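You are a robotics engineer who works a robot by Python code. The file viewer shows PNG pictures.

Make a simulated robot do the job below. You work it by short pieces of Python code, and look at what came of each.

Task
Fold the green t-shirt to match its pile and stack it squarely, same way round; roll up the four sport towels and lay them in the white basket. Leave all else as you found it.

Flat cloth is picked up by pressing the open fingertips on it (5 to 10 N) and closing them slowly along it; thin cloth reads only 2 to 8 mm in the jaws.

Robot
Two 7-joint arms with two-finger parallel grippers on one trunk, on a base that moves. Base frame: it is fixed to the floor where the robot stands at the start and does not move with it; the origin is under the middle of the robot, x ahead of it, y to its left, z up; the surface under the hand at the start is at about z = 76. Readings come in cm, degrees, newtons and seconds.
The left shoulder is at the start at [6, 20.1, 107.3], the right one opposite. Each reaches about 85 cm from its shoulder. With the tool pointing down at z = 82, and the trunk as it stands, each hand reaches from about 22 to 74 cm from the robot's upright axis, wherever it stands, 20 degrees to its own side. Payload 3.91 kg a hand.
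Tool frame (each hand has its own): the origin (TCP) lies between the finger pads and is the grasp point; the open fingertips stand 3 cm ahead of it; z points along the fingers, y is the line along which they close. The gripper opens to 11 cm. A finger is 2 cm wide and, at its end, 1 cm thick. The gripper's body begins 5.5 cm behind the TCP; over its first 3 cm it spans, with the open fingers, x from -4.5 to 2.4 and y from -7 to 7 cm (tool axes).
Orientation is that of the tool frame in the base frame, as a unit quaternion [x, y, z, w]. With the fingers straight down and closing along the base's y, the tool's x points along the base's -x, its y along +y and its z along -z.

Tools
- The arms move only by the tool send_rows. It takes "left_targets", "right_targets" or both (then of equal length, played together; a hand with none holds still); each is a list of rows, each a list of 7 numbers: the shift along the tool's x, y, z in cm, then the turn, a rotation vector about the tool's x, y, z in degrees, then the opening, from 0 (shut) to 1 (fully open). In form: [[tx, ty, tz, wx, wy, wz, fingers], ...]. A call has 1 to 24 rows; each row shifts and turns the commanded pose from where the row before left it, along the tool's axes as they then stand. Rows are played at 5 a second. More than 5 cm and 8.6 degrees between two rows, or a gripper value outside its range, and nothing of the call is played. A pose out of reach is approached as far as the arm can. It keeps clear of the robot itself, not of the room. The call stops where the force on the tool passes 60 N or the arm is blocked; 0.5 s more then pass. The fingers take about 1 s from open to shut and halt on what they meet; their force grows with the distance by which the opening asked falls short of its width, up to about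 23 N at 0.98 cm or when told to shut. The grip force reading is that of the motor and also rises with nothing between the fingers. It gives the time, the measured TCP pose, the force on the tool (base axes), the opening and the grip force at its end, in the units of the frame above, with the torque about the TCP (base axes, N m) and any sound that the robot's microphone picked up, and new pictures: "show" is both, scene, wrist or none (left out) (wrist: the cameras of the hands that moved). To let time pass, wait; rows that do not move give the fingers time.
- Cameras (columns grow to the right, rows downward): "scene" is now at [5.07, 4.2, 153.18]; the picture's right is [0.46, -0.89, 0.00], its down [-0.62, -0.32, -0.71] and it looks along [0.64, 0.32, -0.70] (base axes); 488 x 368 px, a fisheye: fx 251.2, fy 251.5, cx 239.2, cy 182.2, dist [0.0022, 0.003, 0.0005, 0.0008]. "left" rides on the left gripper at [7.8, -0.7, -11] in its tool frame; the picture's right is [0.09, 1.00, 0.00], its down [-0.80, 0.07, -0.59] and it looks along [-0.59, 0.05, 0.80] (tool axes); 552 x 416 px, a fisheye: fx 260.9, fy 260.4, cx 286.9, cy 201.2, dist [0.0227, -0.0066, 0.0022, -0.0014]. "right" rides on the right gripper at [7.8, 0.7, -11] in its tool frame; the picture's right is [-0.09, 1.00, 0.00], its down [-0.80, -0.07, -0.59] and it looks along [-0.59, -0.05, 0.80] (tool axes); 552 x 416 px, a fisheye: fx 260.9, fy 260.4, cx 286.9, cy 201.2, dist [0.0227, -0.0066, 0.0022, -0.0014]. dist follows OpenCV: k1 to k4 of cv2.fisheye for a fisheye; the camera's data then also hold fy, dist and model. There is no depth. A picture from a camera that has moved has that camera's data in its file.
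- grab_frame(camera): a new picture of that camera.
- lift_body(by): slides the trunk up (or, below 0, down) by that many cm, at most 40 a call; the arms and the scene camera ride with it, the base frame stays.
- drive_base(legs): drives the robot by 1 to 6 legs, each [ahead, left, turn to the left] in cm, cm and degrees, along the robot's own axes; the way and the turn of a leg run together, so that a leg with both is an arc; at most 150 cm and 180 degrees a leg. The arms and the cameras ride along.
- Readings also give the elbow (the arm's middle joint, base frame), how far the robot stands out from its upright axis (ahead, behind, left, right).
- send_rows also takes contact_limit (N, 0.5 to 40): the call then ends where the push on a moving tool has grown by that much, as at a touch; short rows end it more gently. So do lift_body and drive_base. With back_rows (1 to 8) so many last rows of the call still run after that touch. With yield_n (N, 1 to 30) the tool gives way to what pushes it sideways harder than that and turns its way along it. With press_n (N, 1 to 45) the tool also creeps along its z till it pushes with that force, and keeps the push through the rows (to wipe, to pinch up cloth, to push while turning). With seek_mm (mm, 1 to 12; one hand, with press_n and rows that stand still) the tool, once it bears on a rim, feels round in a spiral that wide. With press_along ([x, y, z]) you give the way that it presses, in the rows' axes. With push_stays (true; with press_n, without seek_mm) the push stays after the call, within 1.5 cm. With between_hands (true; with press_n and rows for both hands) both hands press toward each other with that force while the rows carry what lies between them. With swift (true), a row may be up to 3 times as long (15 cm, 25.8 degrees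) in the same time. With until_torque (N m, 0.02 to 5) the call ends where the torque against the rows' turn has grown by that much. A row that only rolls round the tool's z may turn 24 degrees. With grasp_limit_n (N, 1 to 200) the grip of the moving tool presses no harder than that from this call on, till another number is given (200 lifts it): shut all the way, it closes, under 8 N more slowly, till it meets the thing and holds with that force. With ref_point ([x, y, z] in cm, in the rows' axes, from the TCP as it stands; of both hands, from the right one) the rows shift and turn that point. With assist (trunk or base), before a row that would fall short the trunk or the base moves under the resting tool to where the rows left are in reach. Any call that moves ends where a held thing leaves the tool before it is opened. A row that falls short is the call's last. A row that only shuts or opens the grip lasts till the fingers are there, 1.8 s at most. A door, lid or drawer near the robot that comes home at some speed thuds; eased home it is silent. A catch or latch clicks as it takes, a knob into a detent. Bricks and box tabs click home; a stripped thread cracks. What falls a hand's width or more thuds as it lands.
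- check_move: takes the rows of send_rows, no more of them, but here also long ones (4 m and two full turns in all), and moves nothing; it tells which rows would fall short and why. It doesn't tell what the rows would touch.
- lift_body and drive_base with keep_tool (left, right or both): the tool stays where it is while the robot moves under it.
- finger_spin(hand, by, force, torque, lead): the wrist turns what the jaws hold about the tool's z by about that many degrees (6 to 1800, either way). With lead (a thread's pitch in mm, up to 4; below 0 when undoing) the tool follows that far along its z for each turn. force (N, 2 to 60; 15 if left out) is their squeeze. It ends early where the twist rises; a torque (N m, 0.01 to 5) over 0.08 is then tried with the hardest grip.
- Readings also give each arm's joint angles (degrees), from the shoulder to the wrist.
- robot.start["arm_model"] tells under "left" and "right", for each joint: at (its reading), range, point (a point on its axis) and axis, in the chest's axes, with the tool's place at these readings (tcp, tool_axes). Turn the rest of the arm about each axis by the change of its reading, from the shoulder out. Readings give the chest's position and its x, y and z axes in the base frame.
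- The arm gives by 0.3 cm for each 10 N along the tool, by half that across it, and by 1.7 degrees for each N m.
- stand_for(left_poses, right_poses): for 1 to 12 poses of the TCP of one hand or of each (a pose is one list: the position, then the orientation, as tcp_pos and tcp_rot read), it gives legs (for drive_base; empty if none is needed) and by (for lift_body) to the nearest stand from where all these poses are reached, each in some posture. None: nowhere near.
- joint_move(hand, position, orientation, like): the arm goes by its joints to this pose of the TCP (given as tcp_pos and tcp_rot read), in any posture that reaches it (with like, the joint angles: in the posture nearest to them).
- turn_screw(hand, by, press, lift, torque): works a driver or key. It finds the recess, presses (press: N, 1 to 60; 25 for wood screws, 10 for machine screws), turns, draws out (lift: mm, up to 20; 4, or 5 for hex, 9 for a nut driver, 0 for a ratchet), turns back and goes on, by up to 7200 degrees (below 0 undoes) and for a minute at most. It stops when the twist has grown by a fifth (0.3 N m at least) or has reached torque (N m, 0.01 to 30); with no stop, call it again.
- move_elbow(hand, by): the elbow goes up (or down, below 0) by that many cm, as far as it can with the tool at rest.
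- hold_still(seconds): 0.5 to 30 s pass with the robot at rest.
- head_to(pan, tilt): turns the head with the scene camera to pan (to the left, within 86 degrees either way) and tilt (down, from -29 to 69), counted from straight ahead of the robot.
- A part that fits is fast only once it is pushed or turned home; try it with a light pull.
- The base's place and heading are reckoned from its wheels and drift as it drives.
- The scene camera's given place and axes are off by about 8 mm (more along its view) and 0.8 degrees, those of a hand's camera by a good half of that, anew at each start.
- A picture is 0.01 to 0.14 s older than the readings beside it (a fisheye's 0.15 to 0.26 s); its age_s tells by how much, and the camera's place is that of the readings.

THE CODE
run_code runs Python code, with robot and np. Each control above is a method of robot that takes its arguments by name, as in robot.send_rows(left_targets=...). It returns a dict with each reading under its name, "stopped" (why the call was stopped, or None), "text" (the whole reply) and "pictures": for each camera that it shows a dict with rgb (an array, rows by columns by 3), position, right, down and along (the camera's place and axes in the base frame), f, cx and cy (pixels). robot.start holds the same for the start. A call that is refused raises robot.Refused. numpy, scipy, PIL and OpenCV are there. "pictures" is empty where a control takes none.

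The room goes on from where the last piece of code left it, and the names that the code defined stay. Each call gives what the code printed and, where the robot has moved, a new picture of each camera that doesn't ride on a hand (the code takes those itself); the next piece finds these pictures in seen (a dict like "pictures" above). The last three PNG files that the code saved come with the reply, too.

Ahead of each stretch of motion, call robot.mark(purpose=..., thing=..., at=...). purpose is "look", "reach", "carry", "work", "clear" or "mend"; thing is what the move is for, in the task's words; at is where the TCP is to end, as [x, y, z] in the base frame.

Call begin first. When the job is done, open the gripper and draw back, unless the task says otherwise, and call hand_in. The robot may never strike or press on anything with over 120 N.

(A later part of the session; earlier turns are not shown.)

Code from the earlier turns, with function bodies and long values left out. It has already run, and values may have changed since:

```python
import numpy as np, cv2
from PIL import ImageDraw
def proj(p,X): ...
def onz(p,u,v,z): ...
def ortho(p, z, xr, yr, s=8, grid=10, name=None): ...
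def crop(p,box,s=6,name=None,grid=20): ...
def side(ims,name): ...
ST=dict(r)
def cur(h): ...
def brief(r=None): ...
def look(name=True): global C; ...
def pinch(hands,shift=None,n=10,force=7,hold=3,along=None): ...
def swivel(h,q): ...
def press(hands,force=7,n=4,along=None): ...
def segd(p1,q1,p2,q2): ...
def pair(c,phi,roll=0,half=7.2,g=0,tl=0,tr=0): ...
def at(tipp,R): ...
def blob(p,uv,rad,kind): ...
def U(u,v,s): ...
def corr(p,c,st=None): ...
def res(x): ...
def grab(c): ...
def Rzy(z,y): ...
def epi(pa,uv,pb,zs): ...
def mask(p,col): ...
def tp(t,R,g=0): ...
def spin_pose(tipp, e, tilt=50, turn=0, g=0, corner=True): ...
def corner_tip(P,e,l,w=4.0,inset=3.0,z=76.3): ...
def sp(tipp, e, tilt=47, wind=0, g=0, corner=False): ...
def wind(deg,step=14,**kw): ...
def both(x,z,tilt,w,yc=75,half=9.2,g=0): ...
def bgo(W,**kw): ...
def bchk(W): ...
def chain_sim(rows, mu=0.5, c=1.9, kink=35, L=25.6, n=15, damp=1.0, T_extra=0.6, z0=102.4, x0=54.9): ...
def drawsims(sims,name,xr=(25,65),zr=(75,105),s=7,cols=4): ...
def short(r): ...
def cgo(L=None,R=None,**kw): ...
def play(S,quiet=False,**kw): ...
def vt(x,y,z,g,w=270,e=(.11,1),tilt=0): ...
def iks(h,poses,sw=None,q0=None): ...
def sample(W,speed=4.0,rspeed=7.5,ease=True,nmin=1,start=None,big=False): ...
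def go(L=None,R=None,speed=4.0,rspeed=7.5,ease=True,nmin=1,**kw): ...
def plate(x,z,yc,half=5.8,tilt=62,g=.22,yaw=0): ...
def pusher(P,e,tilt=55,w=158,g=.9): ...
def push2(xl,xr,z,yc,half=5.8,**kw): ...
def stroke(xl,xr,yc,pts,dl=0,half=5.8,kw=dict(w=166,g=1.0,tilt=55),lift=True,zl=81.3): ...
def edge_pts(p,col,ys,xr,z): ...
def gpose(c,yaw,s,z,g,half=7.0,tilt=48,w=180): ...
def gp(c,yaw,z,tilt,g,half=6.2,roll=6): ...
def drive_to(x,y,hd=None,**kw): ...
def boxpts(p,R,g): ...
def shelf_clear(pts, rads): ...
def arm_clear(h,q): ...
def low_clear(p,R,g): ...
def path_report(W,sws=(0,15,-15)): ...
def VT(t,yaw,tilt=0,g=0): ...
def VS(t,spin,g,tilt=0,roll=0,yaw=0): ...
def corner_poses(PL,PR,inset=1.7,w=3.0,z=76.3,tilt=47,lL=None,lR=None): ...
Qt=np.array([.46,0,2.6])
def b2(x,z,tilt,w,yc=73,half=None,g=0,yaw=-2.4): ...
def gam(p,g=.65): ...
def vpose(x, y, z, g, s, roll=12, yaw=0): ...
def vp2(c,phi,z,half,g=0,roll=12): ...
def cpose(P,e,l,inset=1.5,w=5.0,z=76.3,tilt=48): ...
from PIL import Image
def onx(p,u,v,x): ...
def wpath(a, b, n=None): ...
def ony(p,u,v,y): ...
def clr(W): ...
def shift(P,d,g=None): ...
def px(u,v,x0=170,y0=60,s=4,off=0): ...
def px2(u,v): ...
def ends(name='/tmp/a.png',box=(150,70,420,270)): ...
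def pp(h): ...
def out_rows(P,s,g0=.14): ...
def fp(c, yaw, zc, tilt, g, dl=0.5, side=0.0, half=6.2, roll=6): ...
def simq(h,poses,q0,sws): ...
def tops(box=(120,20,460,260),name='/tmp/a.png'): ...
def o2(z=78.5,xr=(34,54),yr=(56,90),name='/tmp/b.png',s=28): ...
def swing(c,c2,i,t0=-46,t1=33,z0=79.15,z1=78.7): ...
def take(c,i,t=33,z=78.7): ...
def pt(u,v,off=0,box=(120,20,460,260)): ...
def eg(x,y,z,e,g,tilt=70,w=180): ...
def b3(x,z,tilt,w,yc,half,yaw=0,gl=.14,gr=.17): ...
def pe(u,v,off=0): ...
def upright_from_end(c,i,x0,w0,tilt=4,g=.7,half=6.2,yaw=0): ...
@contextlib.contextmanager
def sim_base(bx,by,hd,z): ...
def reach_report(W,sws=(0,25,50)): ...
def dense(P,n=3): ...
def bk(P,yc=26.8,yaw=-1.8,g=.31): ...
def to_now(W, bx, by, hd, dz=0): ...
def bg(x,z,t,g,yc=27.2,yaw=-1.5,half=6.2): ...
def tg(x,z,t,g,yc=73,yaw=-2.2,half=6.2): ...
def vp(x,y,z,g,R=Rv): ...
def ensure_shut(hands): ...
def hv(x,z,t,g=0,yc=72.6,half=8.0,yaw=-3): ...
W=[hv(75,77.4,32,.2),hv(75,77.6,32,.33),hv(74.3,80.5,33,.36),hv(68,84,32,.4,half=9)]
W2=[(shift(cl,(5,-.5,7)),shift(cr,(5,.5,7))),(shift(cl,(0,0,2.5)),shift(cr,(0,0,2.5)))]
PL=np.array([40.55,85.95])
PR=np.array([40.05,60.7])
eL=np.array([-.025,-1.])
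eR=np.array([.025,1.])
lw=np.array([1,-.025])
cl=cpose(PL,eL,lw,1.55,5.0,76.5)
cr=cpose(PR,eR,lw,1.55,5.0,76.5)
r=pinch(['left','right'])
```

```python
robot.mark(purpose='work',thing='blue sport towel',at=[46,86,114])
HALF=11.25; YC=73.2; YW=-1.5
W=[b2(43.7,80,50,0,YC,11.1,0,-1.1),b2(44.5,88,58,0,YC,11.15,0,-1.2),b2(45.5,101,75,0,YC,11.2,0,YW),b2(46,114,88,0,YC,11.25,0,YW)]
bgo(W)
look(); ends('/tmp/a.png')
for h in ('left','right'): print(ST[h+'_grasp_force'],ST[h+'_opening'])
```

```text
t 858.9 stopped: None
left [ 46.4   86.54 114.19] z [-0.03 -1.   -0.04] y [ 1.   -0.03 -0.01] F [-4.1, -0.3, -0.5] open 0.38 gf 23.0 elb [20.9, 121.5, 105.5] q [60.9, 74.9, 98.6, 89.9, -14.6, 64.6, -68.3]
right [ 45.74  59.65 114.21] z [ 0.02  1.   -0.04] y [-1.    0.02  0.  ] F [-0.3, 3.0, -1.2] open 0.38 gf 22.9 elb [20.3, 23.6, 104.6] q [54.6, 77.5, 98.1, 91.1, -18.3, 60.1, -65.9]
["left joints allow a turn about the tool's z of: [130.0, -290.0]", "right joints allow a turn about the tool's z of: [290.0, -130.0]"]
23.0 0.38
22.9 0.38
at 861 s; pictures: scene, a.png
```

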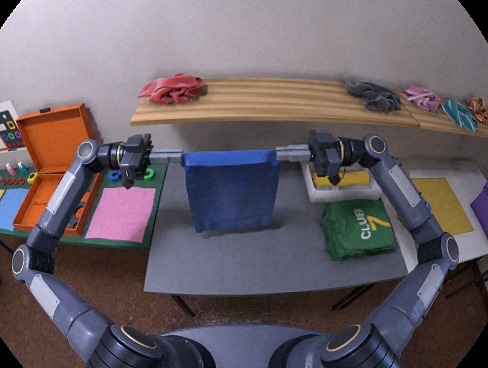

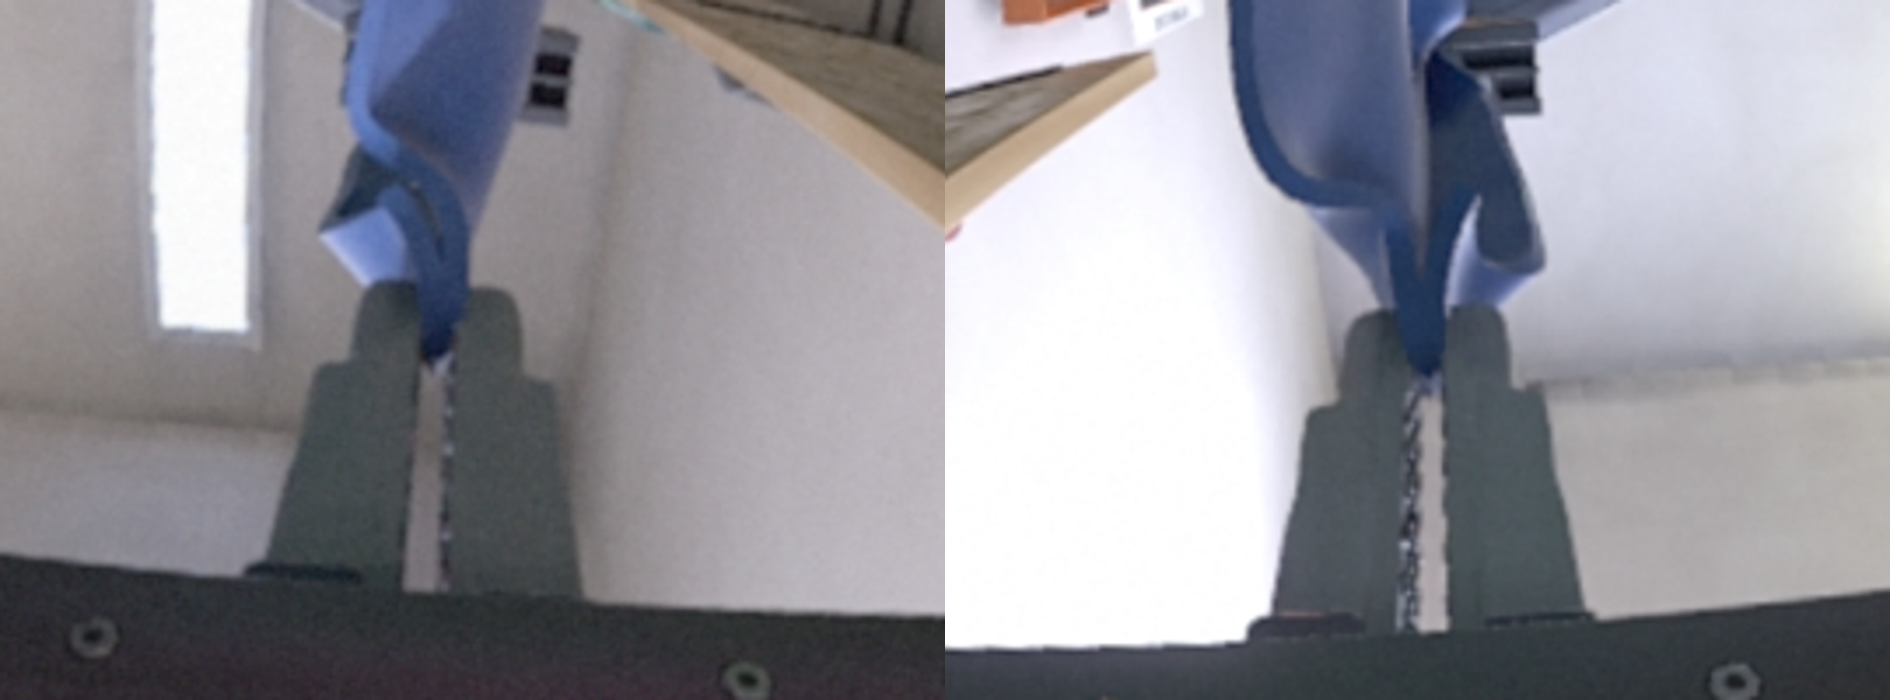

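```python
wind(180)
look(); ends('/tmp/a.png'); crop(gam(C['scene']),(150,120,330,260),6,'/tmp/b.png',0)
W=wpath((46,114,88,180,YC,11.25),(46,111,88,300,YC,11.25),4)
W=[b2(46,114-3*(i+1)/4,88,180+30*(i+1),YC,11.25,0,YW) for i in range(4)]
print(bchk(W)['text'])
```

```text
t 865.7 stopped: None
left [ 46.45  86.61 114.14] z [-0.03 -1.   -0.04] y [-1.    0.02  0.  ] F [-3.9, 0.6, -0.3] open 0.38 gf 23.0 elb [18.7, 117.7, 124.0] q [53.2, 43.2, 57.1, 90.0, 34.6, 70.8, 73.2]
right [ 45.72  59.58 114.22] z [ 0.02  1.   -0.04] y [ 1.   -0.02 -0.01] F [-0.5, 2.1, -0.8] open 0.38 gf 22.8 elb [17.6, 26.6, 123.3] q [47.6, 45.8, 58.4, 91.5, 33.7, 64.6, 74.6]
["left joints allow a turn about the tool's z of: [310.0, -110.0]", "right joints allow a turn about the tool's z of: [110.0, -310.0]"]
every row is in reach
every row is in reach
at 867 s; pictures: scene, a.png, b.png
```

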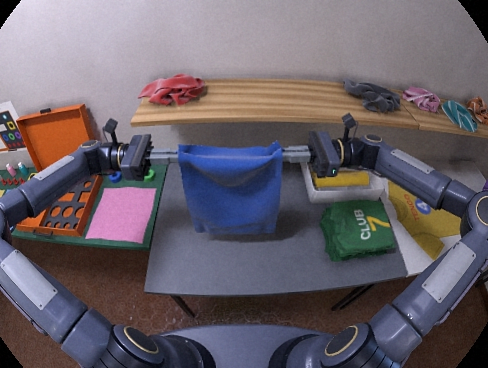

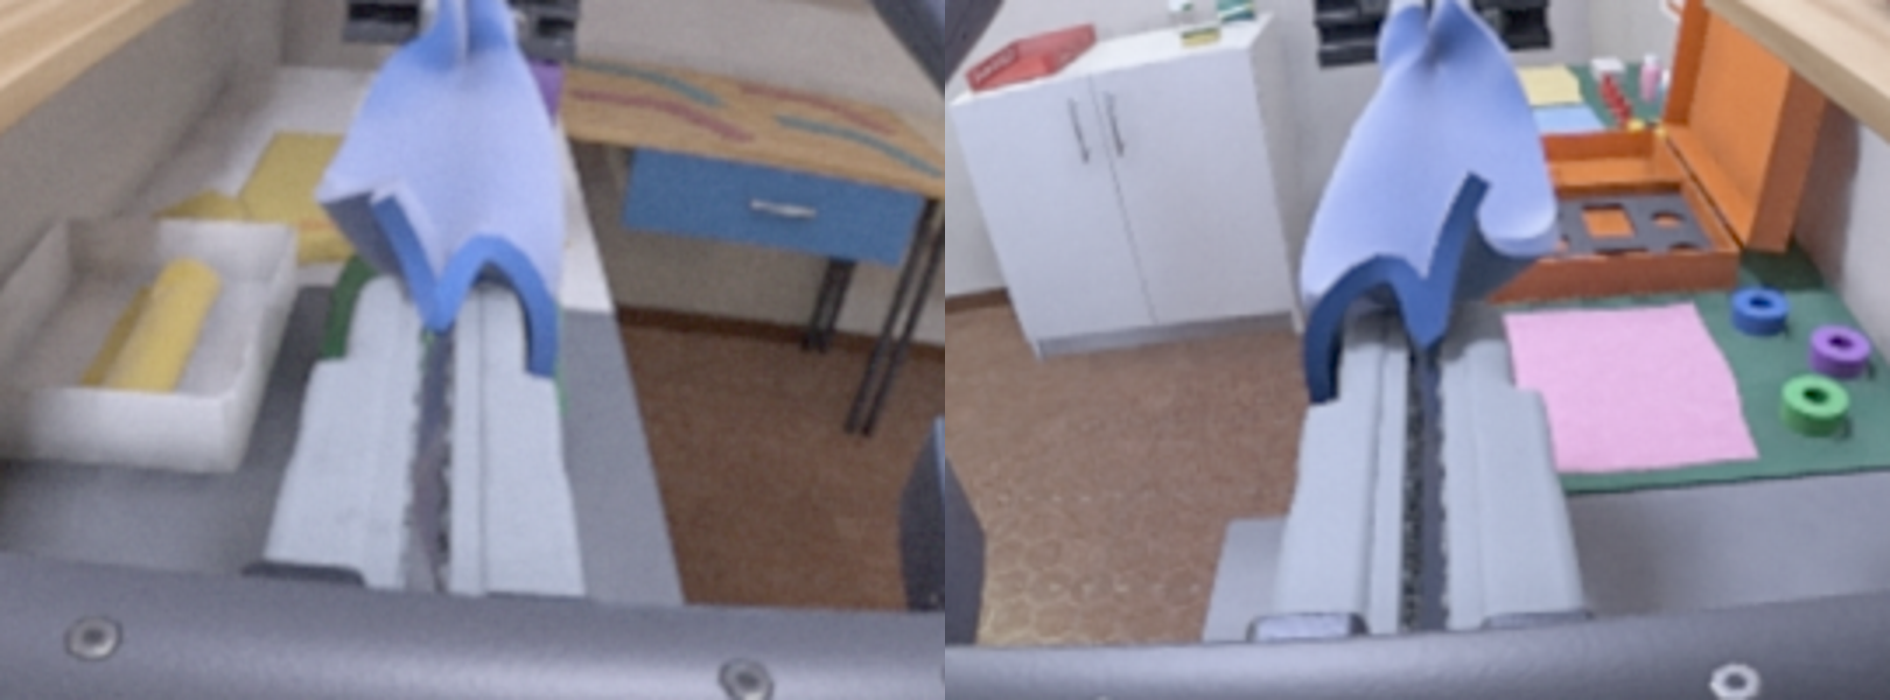

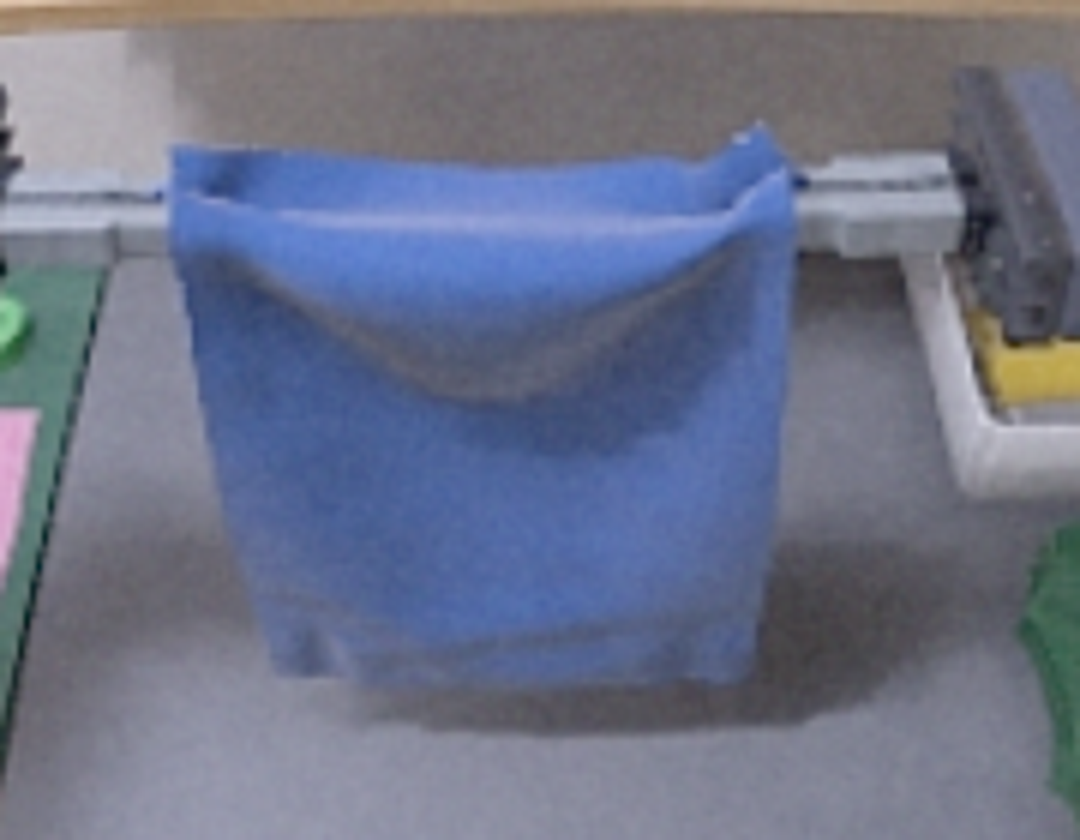

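```python
bgo(W,rspeed=14)
look(); ends('/tmp/a.png'); crop(gam(C['scene']),(150,120,330,260),6,'/tmp/b.png',0)
```

```text
t 869.3 stopped: None
left [ 45.85  87.   111.41] z [-0.03 -1.   -0.03] y [ 0.5  -0.04  0.87] F [-4.0, -0.5, -0.5] open 0.35 gf 23.0 elb [21.5, 108.3, 131.2] q [23.5, 33.3, 7.0, 91.9, 59.3, 88.6, 172.1]
right [ 45.24  59.44 111.34] z [ 0.03  1.   -0.03] y [-0.5  -0.02 -0.87] F [-0.5, 3.1, -1.4] open 0.38 gf 22.6 elb [19.9, 35.8, 131.1] q [19.5, 34.8, 10.5, 93.7, 60.8, 81.9, 172.3]
["left joints allow a turn about the tool's z of: [360.0, 0.0]", "right joints allow a turn about the tool's z of: [0.0, -360.0]"]
at 870 s; pictures: scene, a.png, b.png
```

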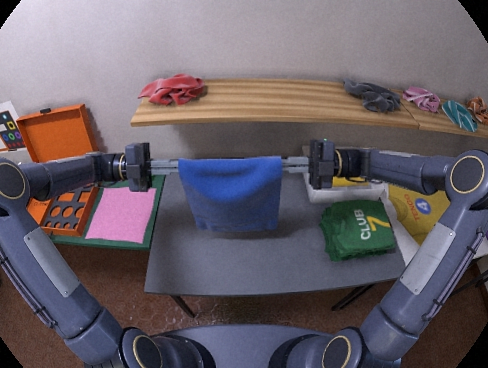

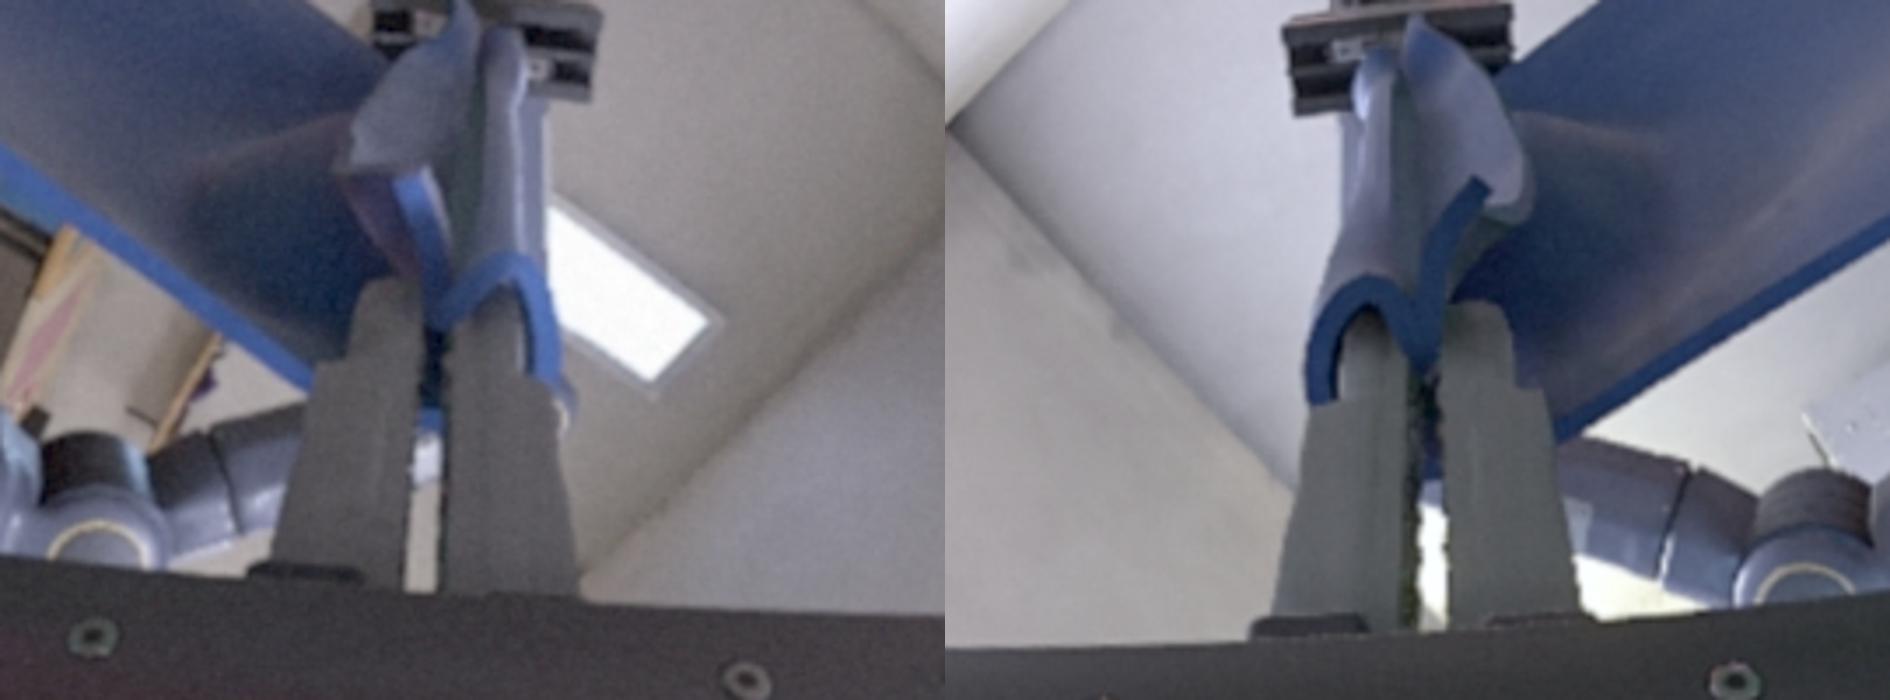

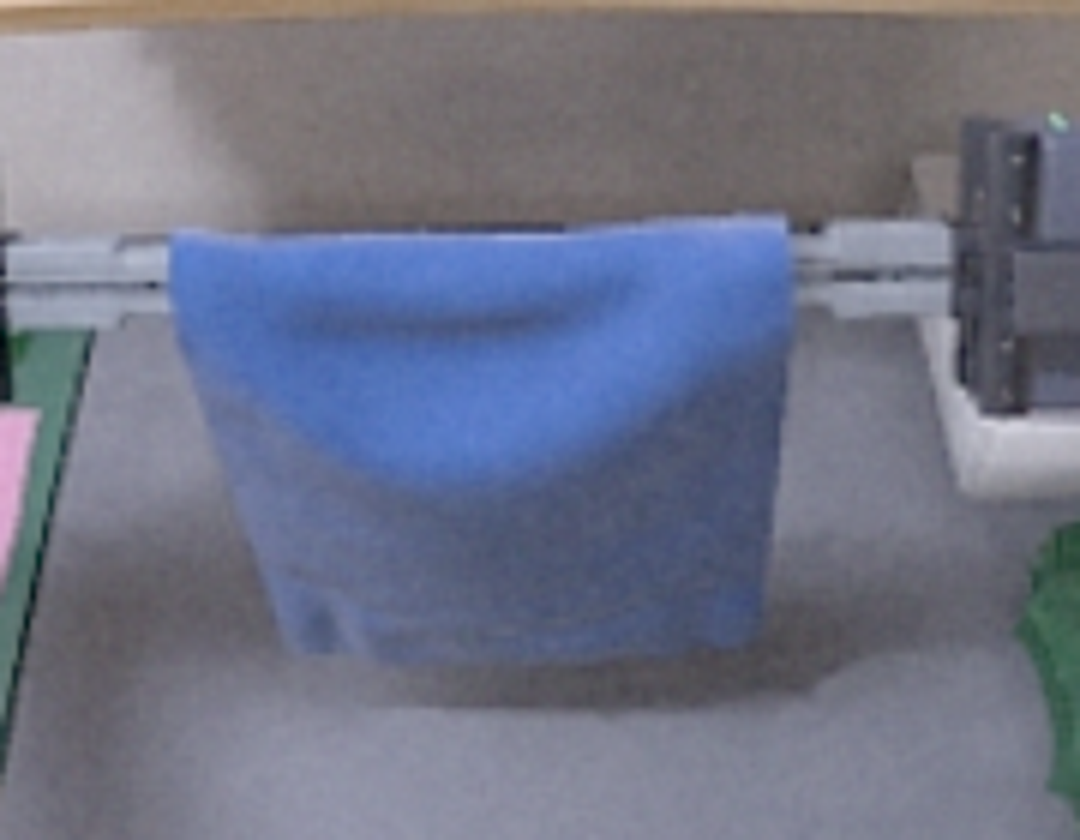

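```python
B=lambda x,z,t,w,half=11.25,g=0: b2(x,z,t,w,YC,half,g,YW)
W1=[B(49.5,106,86,300),B(55,103.7,83,300)]
SW=[B(47.6,101.4,82,304),B(42.5,95.6,80,311),B(39.1,90.2,76,319),B(36,85.6,70,327),B(33.4,81.9,62,334),B(31.7,79.4,56,340),B(31,78.3,53,343)]
print(bchk(W1+SW)['text'])
```

```text
every row is in reach
every row is in reach
at 870 s; pictures: scene
```

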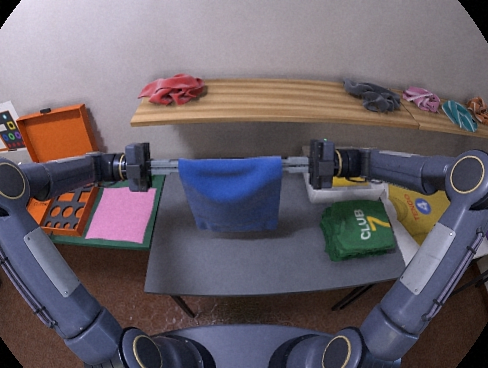

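```python
clr(W1+SW)
def swing(W): return play({'left':[w[0] for w in W],'right':[w[1] for w in W]},swift=True)
bgo(W1)
look(); crop(gam(C['scene']),(150,120,330,260),6,'/tmp/b.png',0); print(onz(C['scene'],235,200,76))
```

```text
[99.5, 99.5] [7.3, 6.5]
[97.7, 97.7] [2.3, 1.7]
[95.3, 95.3] [9.7, 8.9]
[89.3, 89.3] [16.8, 16.1]
[84.1, 84.1] [22.6, 22.0]
[80.4, 80.4] [27.1, 26.5]
[78.5, 78.5] [30.2, 29.6]
[77.5, 77.5] [32.3, 31.8]
[77.1, 77.1] [33.2, 32.7]
t 871.6 stopped: None
left [ 54.98  87.02 104.12] z [-0.03 -0.99 -0.12] y [ 0.5  -0.12  0.86] F [-3.8, -1.2, -0.4] open 0.35 gf 22.9 elb [30.6, 102.2, 125.4] q [8.7, 52.1, -16.5, 69.3, 68.8, 96.4, 172.0]
right [ 54.25  59.43 104.1 ] z [ 0.02  0.99 -0.12] y [-0.5  -0.09 -0.86] F [-0.1, 3.3, -1.3] open 0.38 gf 22.9 elb [28.99, 42.8, 125.7] q [2.9, 53.4, -15.4, 71.2, 70.8, 91.7, 171.9]
["left joints allow a turn about the tool's z of: [360.0, 0.0]", "right joints allow a turn about the tool's z of: [0.0, -360.0]"]
[62.41 71.87 76.  ]
at 874 s; pictures: scene, b.png
```

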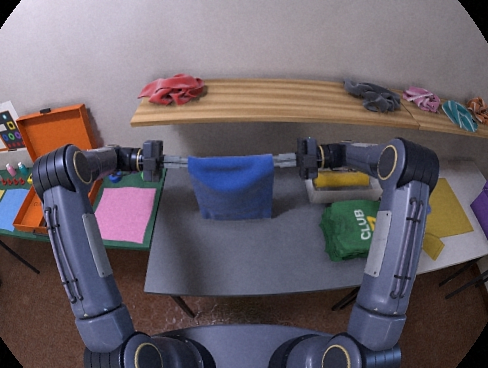

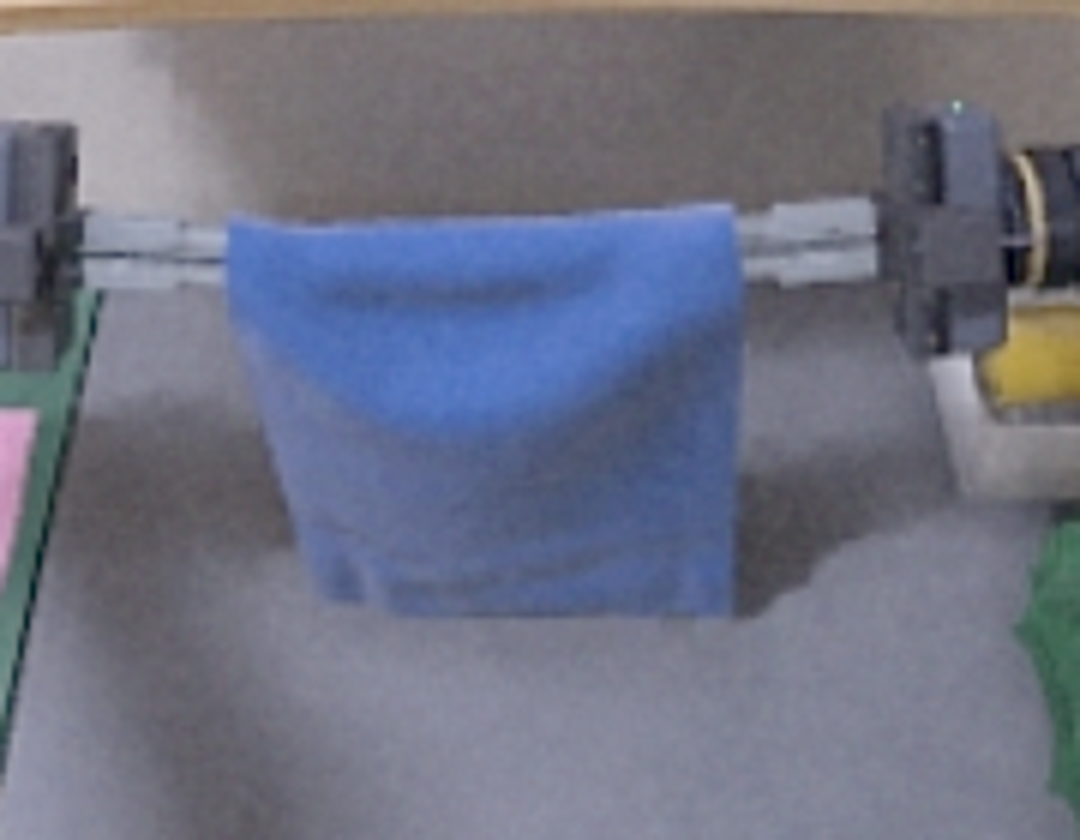

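```python
print(onz(C['scene'],240,222.5,76),onx(C['scene'],240,222.5,52.5))
swing(SW)
look(); ends('/tmp/a.png',(100,20,460,290)); ortho(gam(C['scene']),76.3,(22,70),(50,98),16,5,'/tmp/o.png')
```

```text
[52.21 70.43 76.  ] [52.5  70.41 75.55]
t 876.1 stopped: None
left [31.26 86.34 80.25] z [-0.02 -0.8  -0.6 ] y [ 0.95 -0.2   0.24] F [-2.5, -3.3, 1.2] open 0.35 gf 23.1 elb [32.5, 99.6, 123.7] q [4.5, 57.3, -30.0, 119.5, 72.8, 58.7, 159.9]
right [30.54 60.16 80.25] z [ 0.02  0.8  -0.6 ] y [-0.96 -0.15 -0.24] F [0.4, 5.4, 0.2] open 0.38 gf 23.2 elb [31.0, 45.3, 123.7] q [-0.5, 59.0, -26.8, 120.4, 77.8, 56.2, 160.3]
["left joints allow a turn about the tool's z of: [360.0, -10.0]", "right joints allow a turn about the tool's z of: [10.0, -360.0]"]
at 876 s; pictures: scene, a.png, o.png
```

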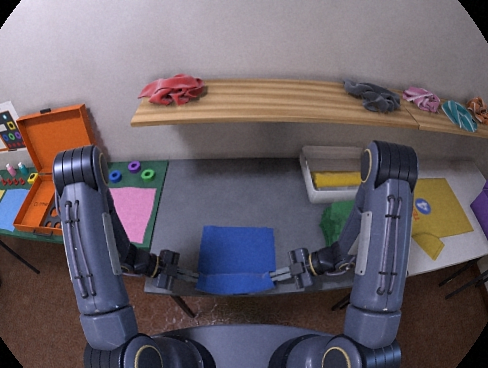

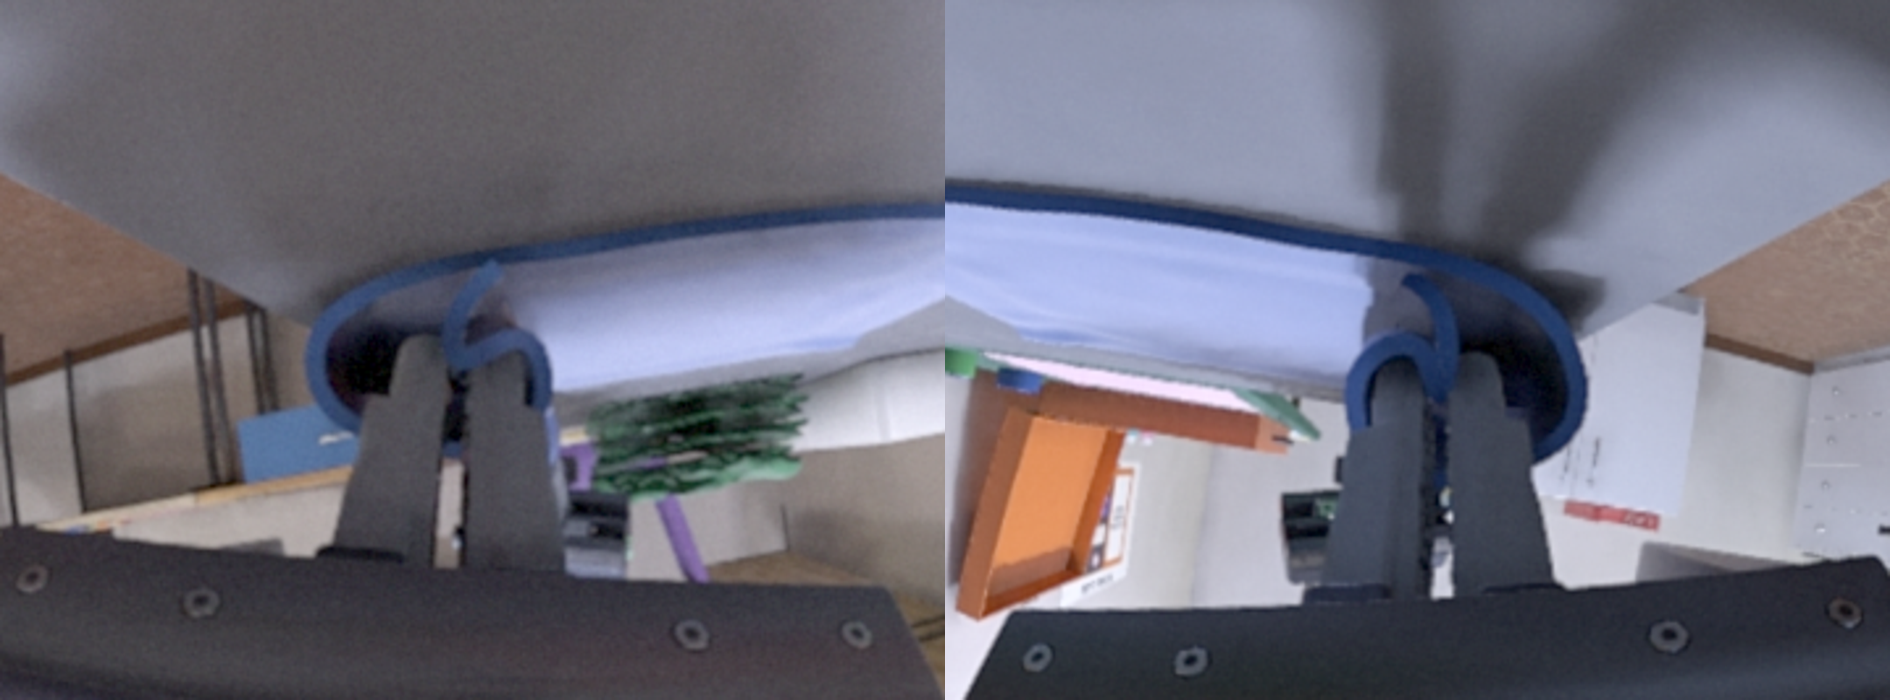

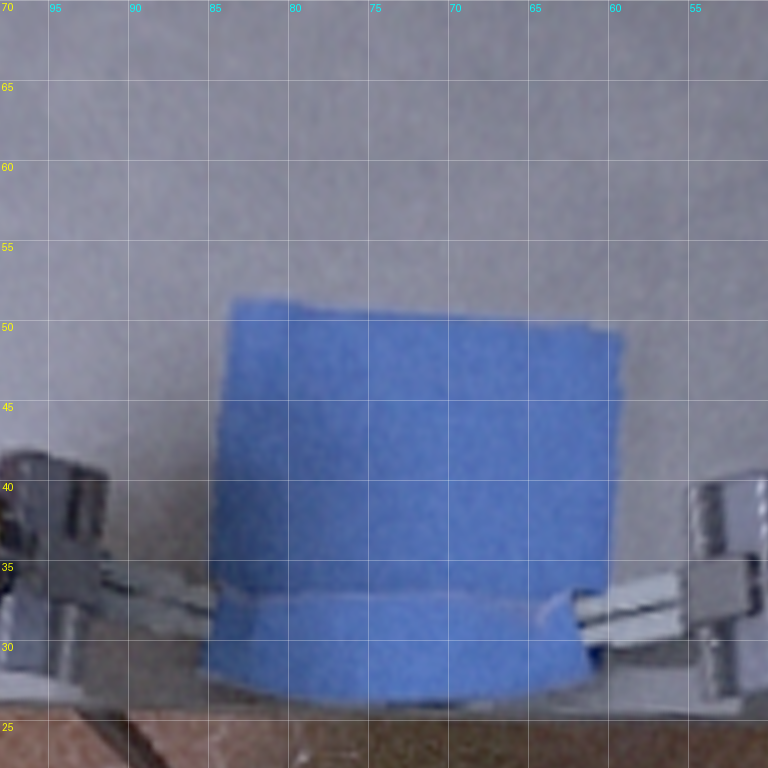

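```python
def sect(p,y,xr=(24,42),zr=(74,85),s=50):
    xs=np.arange(xr[0],xr[1],1/s); zs=np.arange(zr[1],zr[0],-1/s); X,Z=np.meshgrid(xs,zs)
    uv=proj(p,np.stack([X,np.full_like(X,y),Z],-1)).astype(np.float32)
    I=Image.fromarray(cv2.remap(gam(p)['rgb'],uv[...,0],uv[...,1],cv2.INTER_CUBIC)); D=ImageDraw.Draw(I,'RGBA')
    for x in range(int(np.ceil(xr[0])),int(xr[1])+1):
        D.line([((x-xr[0])*s,0),((x-xr[0])*s,I.height)],fill=(255,255,255,45)); D.text(((x-xr[0])*s+2,2),str(x),fill=(255,255,0,255))
    for z in range(int(np.ceil(zr[0])),int(zr[1])+1):
        D.line([(0,(zr[1]-z)*s),(I.width,(zr[1]-z)*s)],fill=(255,255,255,45)); D.text((2,(zr[1]-z)*s+1),str(z),fill=(0,255,255,255))
    return I
def sects(yl,yr,xr=(24,42),zr=(74,85),name='/tmp/b.png'):
    s=int(950/(xr[1]-xr[0])); side([sect(C['left'],yl,xr,zr,s),sect(C['right'],yr,xr,zr,s)],name)
sects(85.6,60.6)
print(C['left']['position'],C['right']['position'])
```

```text
[33.42 99.7  80.83] [31.9  46.31 80.31]
at 876 s; pictures: b.png
```

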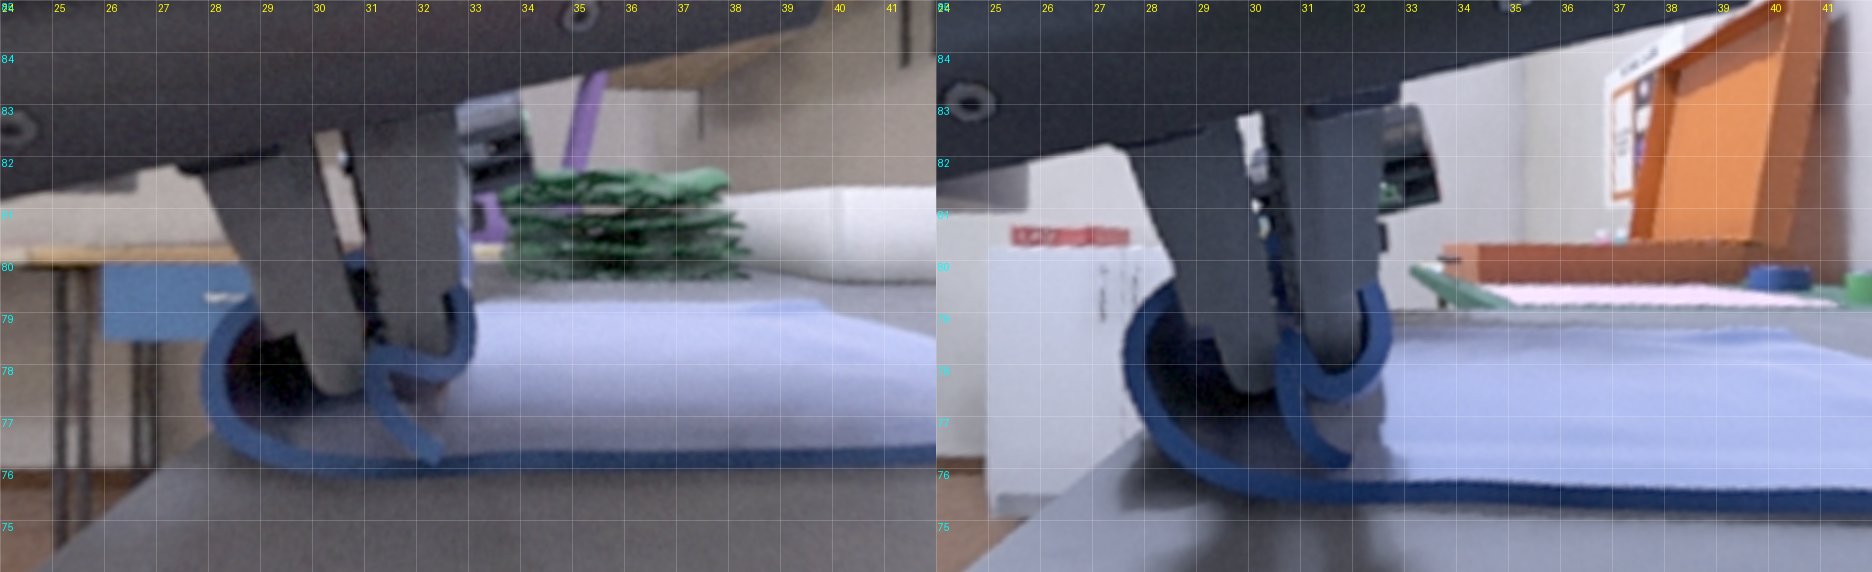

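```python
robot.mark(purpose='work',thing='blue sport towel',at=[30.6,86,81])
bgo([B(31,77.95,52,344)],ease=False)
P=cur('left'); eL=(-.03,-1); eR=(.03,1)
cgo(L=out_rows(P,1),speed=1.6,ease=False)
U=[sp((31,90.3,82.3),eL,50,270,.4),sp((30.9,89.5,83),eL,50,180,.5),sp((30.8,88,83),eL,50,90,.58),sp((30.7,86,82.6),eL,49,25,.58),sp((30.7,84.6,81.8),eL,49,0,.58)]
cgo(L=U,rspeed=22)
look(); sects(85.3,60.6); ortho(gam(C['scene']),78,(22,56),(52,94),22,2,'/tmp/o.png')
```

```text
t 876.6 stopped: None
left [31.28 86.26 79.96] z [-0.02 -0.79 -0.61] y [ 0.96 -0.19  0.21] F [-2.6, -2.8, 2.6] open 0.35 gf 22.9 elb [32.7, 99.3, 123.6] q [4.0, 57.7, -30.1, 119.2, 73.0, 58.3, 161.6]
right [30.55 60.16 79.97] z [ 0.02  0.79 -0.62] y [-0.97 -0.14 -0.21] F [0.2, 5.6, 0.9] open 0.38 gf 22.9 elb [31.0, 45.7, 123.9] q [-1.4, 59.0, -27.1, 120.6, 78.4, 54.9, 161.9]
["left joints allow a turn about the tool's z of: [360.0, -10.0]", "right joints allow a turn about the tool's z of: [10.0, -360.0]"]
t 877.8 stopped: None
left [31.34 91.95 82.33] z [-0.03 -0.79 -0.62] y [ 0.96 -0.2   0.21] F [-2.5, 1.9, -0.2] open 3.3 gf 0.1 elb [30.8, 101.4, 125.6] q [6.8, 52.4, -36.4, 116.7, 62.8, 64.2, 165.5]
right [30.47 60.   79.99] z [ 0.02  0.78 -0.62] y [-0.97 -0.14 -0.21] F [0.5, 0.2, 0.6] open 0.38 gf 23.3 elb [30.9, 45.6, 124.0] q [-1.4, 58.7, -27.2, 120.8, 78.1, 54.5, 161.9]
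["left joints allow a turn about the tool's z of: [360.0, -10.0]"]
t 881.6 stopped: None
left [30.8  86.84 83.75] z [-0.02 -0.75 -0.66] y [ 1.   -0.03  0.  ] F [-2.7, 1.8, -0.1] open 6.4 gf 0.0 elb [19.1, 119.5, 120.4] q [56.8, 49.7, 35.1, 124.1, -1.5, 26.4, -117.2]
right [30.47 60.03 79.99] z [ 0.02  0.78 -0.62] y [-0.97 -0.14 -0.21] F [0.5, 0.1, 0.6] open 0.38 gf 23.1 elb [30.9, 45.6, 124.0] q [-1.5, 58.6, -27.2, 120.8, 78.1, 54.5, 162.1]
["left joints allow a turn about the tool's z of: [110.0, -350.0]"]
at 882 s; pictures: scene, b.png, o.png
```

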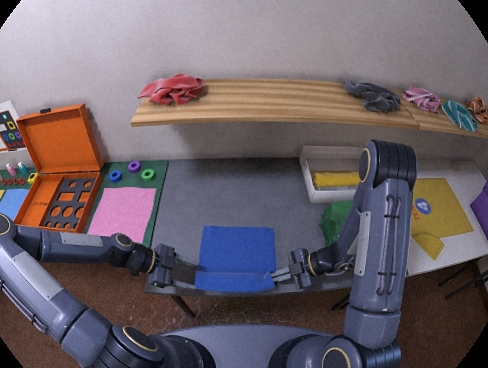

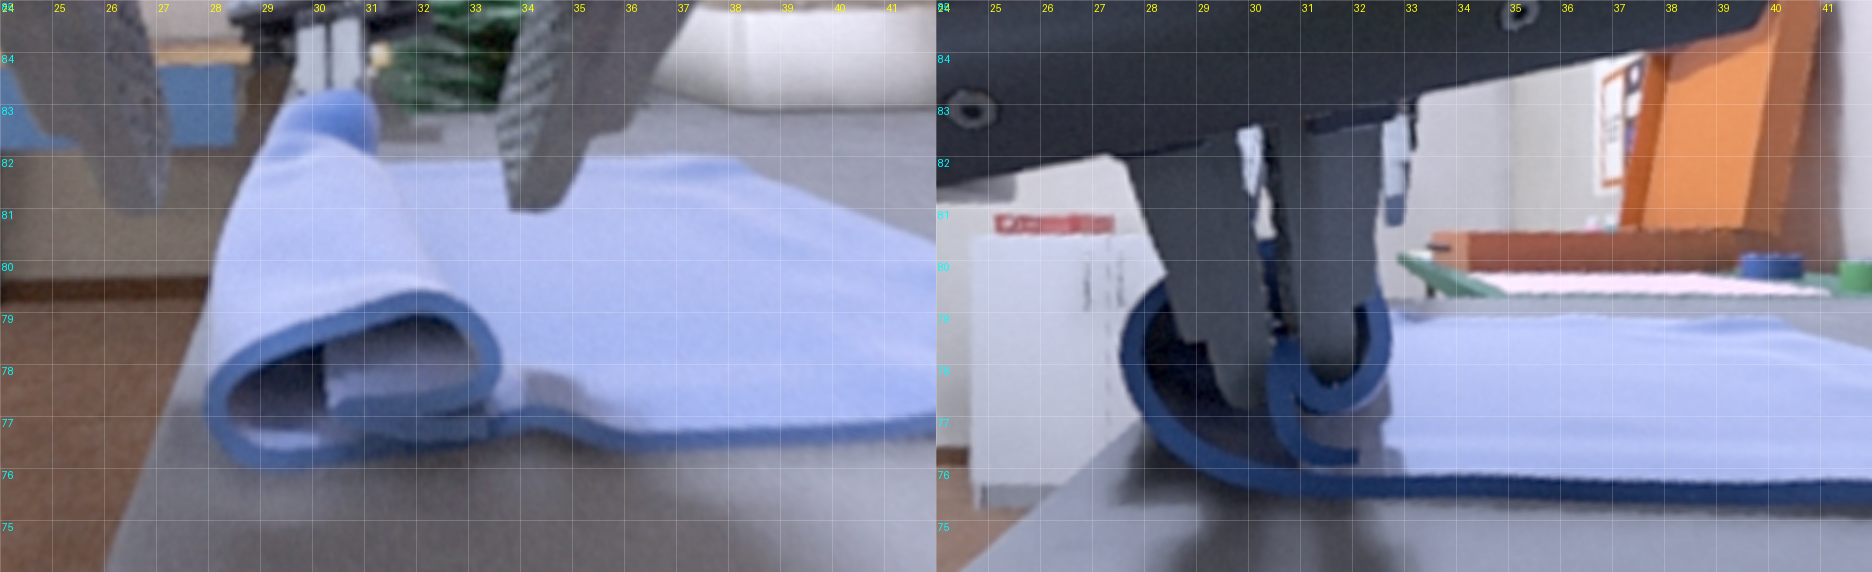

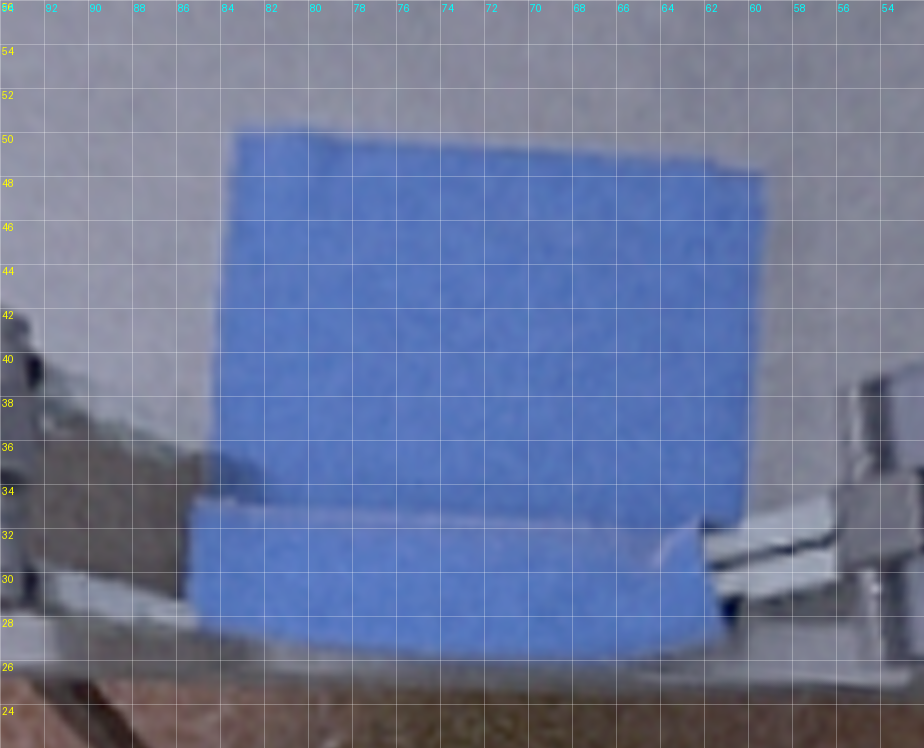

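```python
G=lambda z,g: sp((30.95,83.5,z),eL,49,0,g)
cgo(L=[sp((30.9,83.8,80),eL,49,0,.62),G(77.25,.62)],speed=2)
play({'left':[G(77.25,g) for g in (.5,.38,.26,.15,0,0,0)]}); ensure_shut(['left'])
look(); sects(85.3,60.6); ends('/tmp/a.png',(100,20,460,290))
```

```text
t 882.7 stopped: None
left [30.99 85.7  79.21] z [-0.02 -0.75 -0.66] y [ 1.   -0.03 -0.  ] F [-2.5, 1.8, 0.0] open 6.82 gf 0.0 elb [21.7, 119.7, 116.0] q [54.2, 58.1, 30.7, 120.9, -4.6, 21.3, -118.1]
right [30.48 60.03 79.99] z [ 0.02  0.78 -0.62] y [-0.97 -0.14 -0.21] F [0.5, 0.1, 0.5] open 0.38 gf 23.1 elb [30.9, 45.6, 124.0] q [-1.5, 58.6, -27.2, 120.8, 78.1, 54.5, 162.1]
["left joints allow a turn about the tool's z of: [110.0, -350.0]"]
t 890.3 stopped: None
left [31.04 85.84 79.28] z [-0.03 -0.76 -0.65] y [ 1.   -0.03 -0.  ] F [-3.2, 1.2, 2.1] open 0.99 gf 22.6 elb [21.6, 119.8, 115.9] q [54.7, 58.3, 31.0, 120.3, -4.6, 22.5, -118.3]
right [30.47 60.04 79.98] z [ 0.02  0.78 -0.62] y [-0.97 -0.14 -0.21] F [0.5, 0.6, 0.6] open 0.38 gf 23.9 elb [30.9, 45.6, 124.0] q [-1.5, 58.7, -27.2, 120.8, 78.1, 54.6, 162.1]
["left joints allow a turn about the tool's z of: [110.0, -350.0]"]
at 890 s; pictures: scene, b.png, a.png
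```

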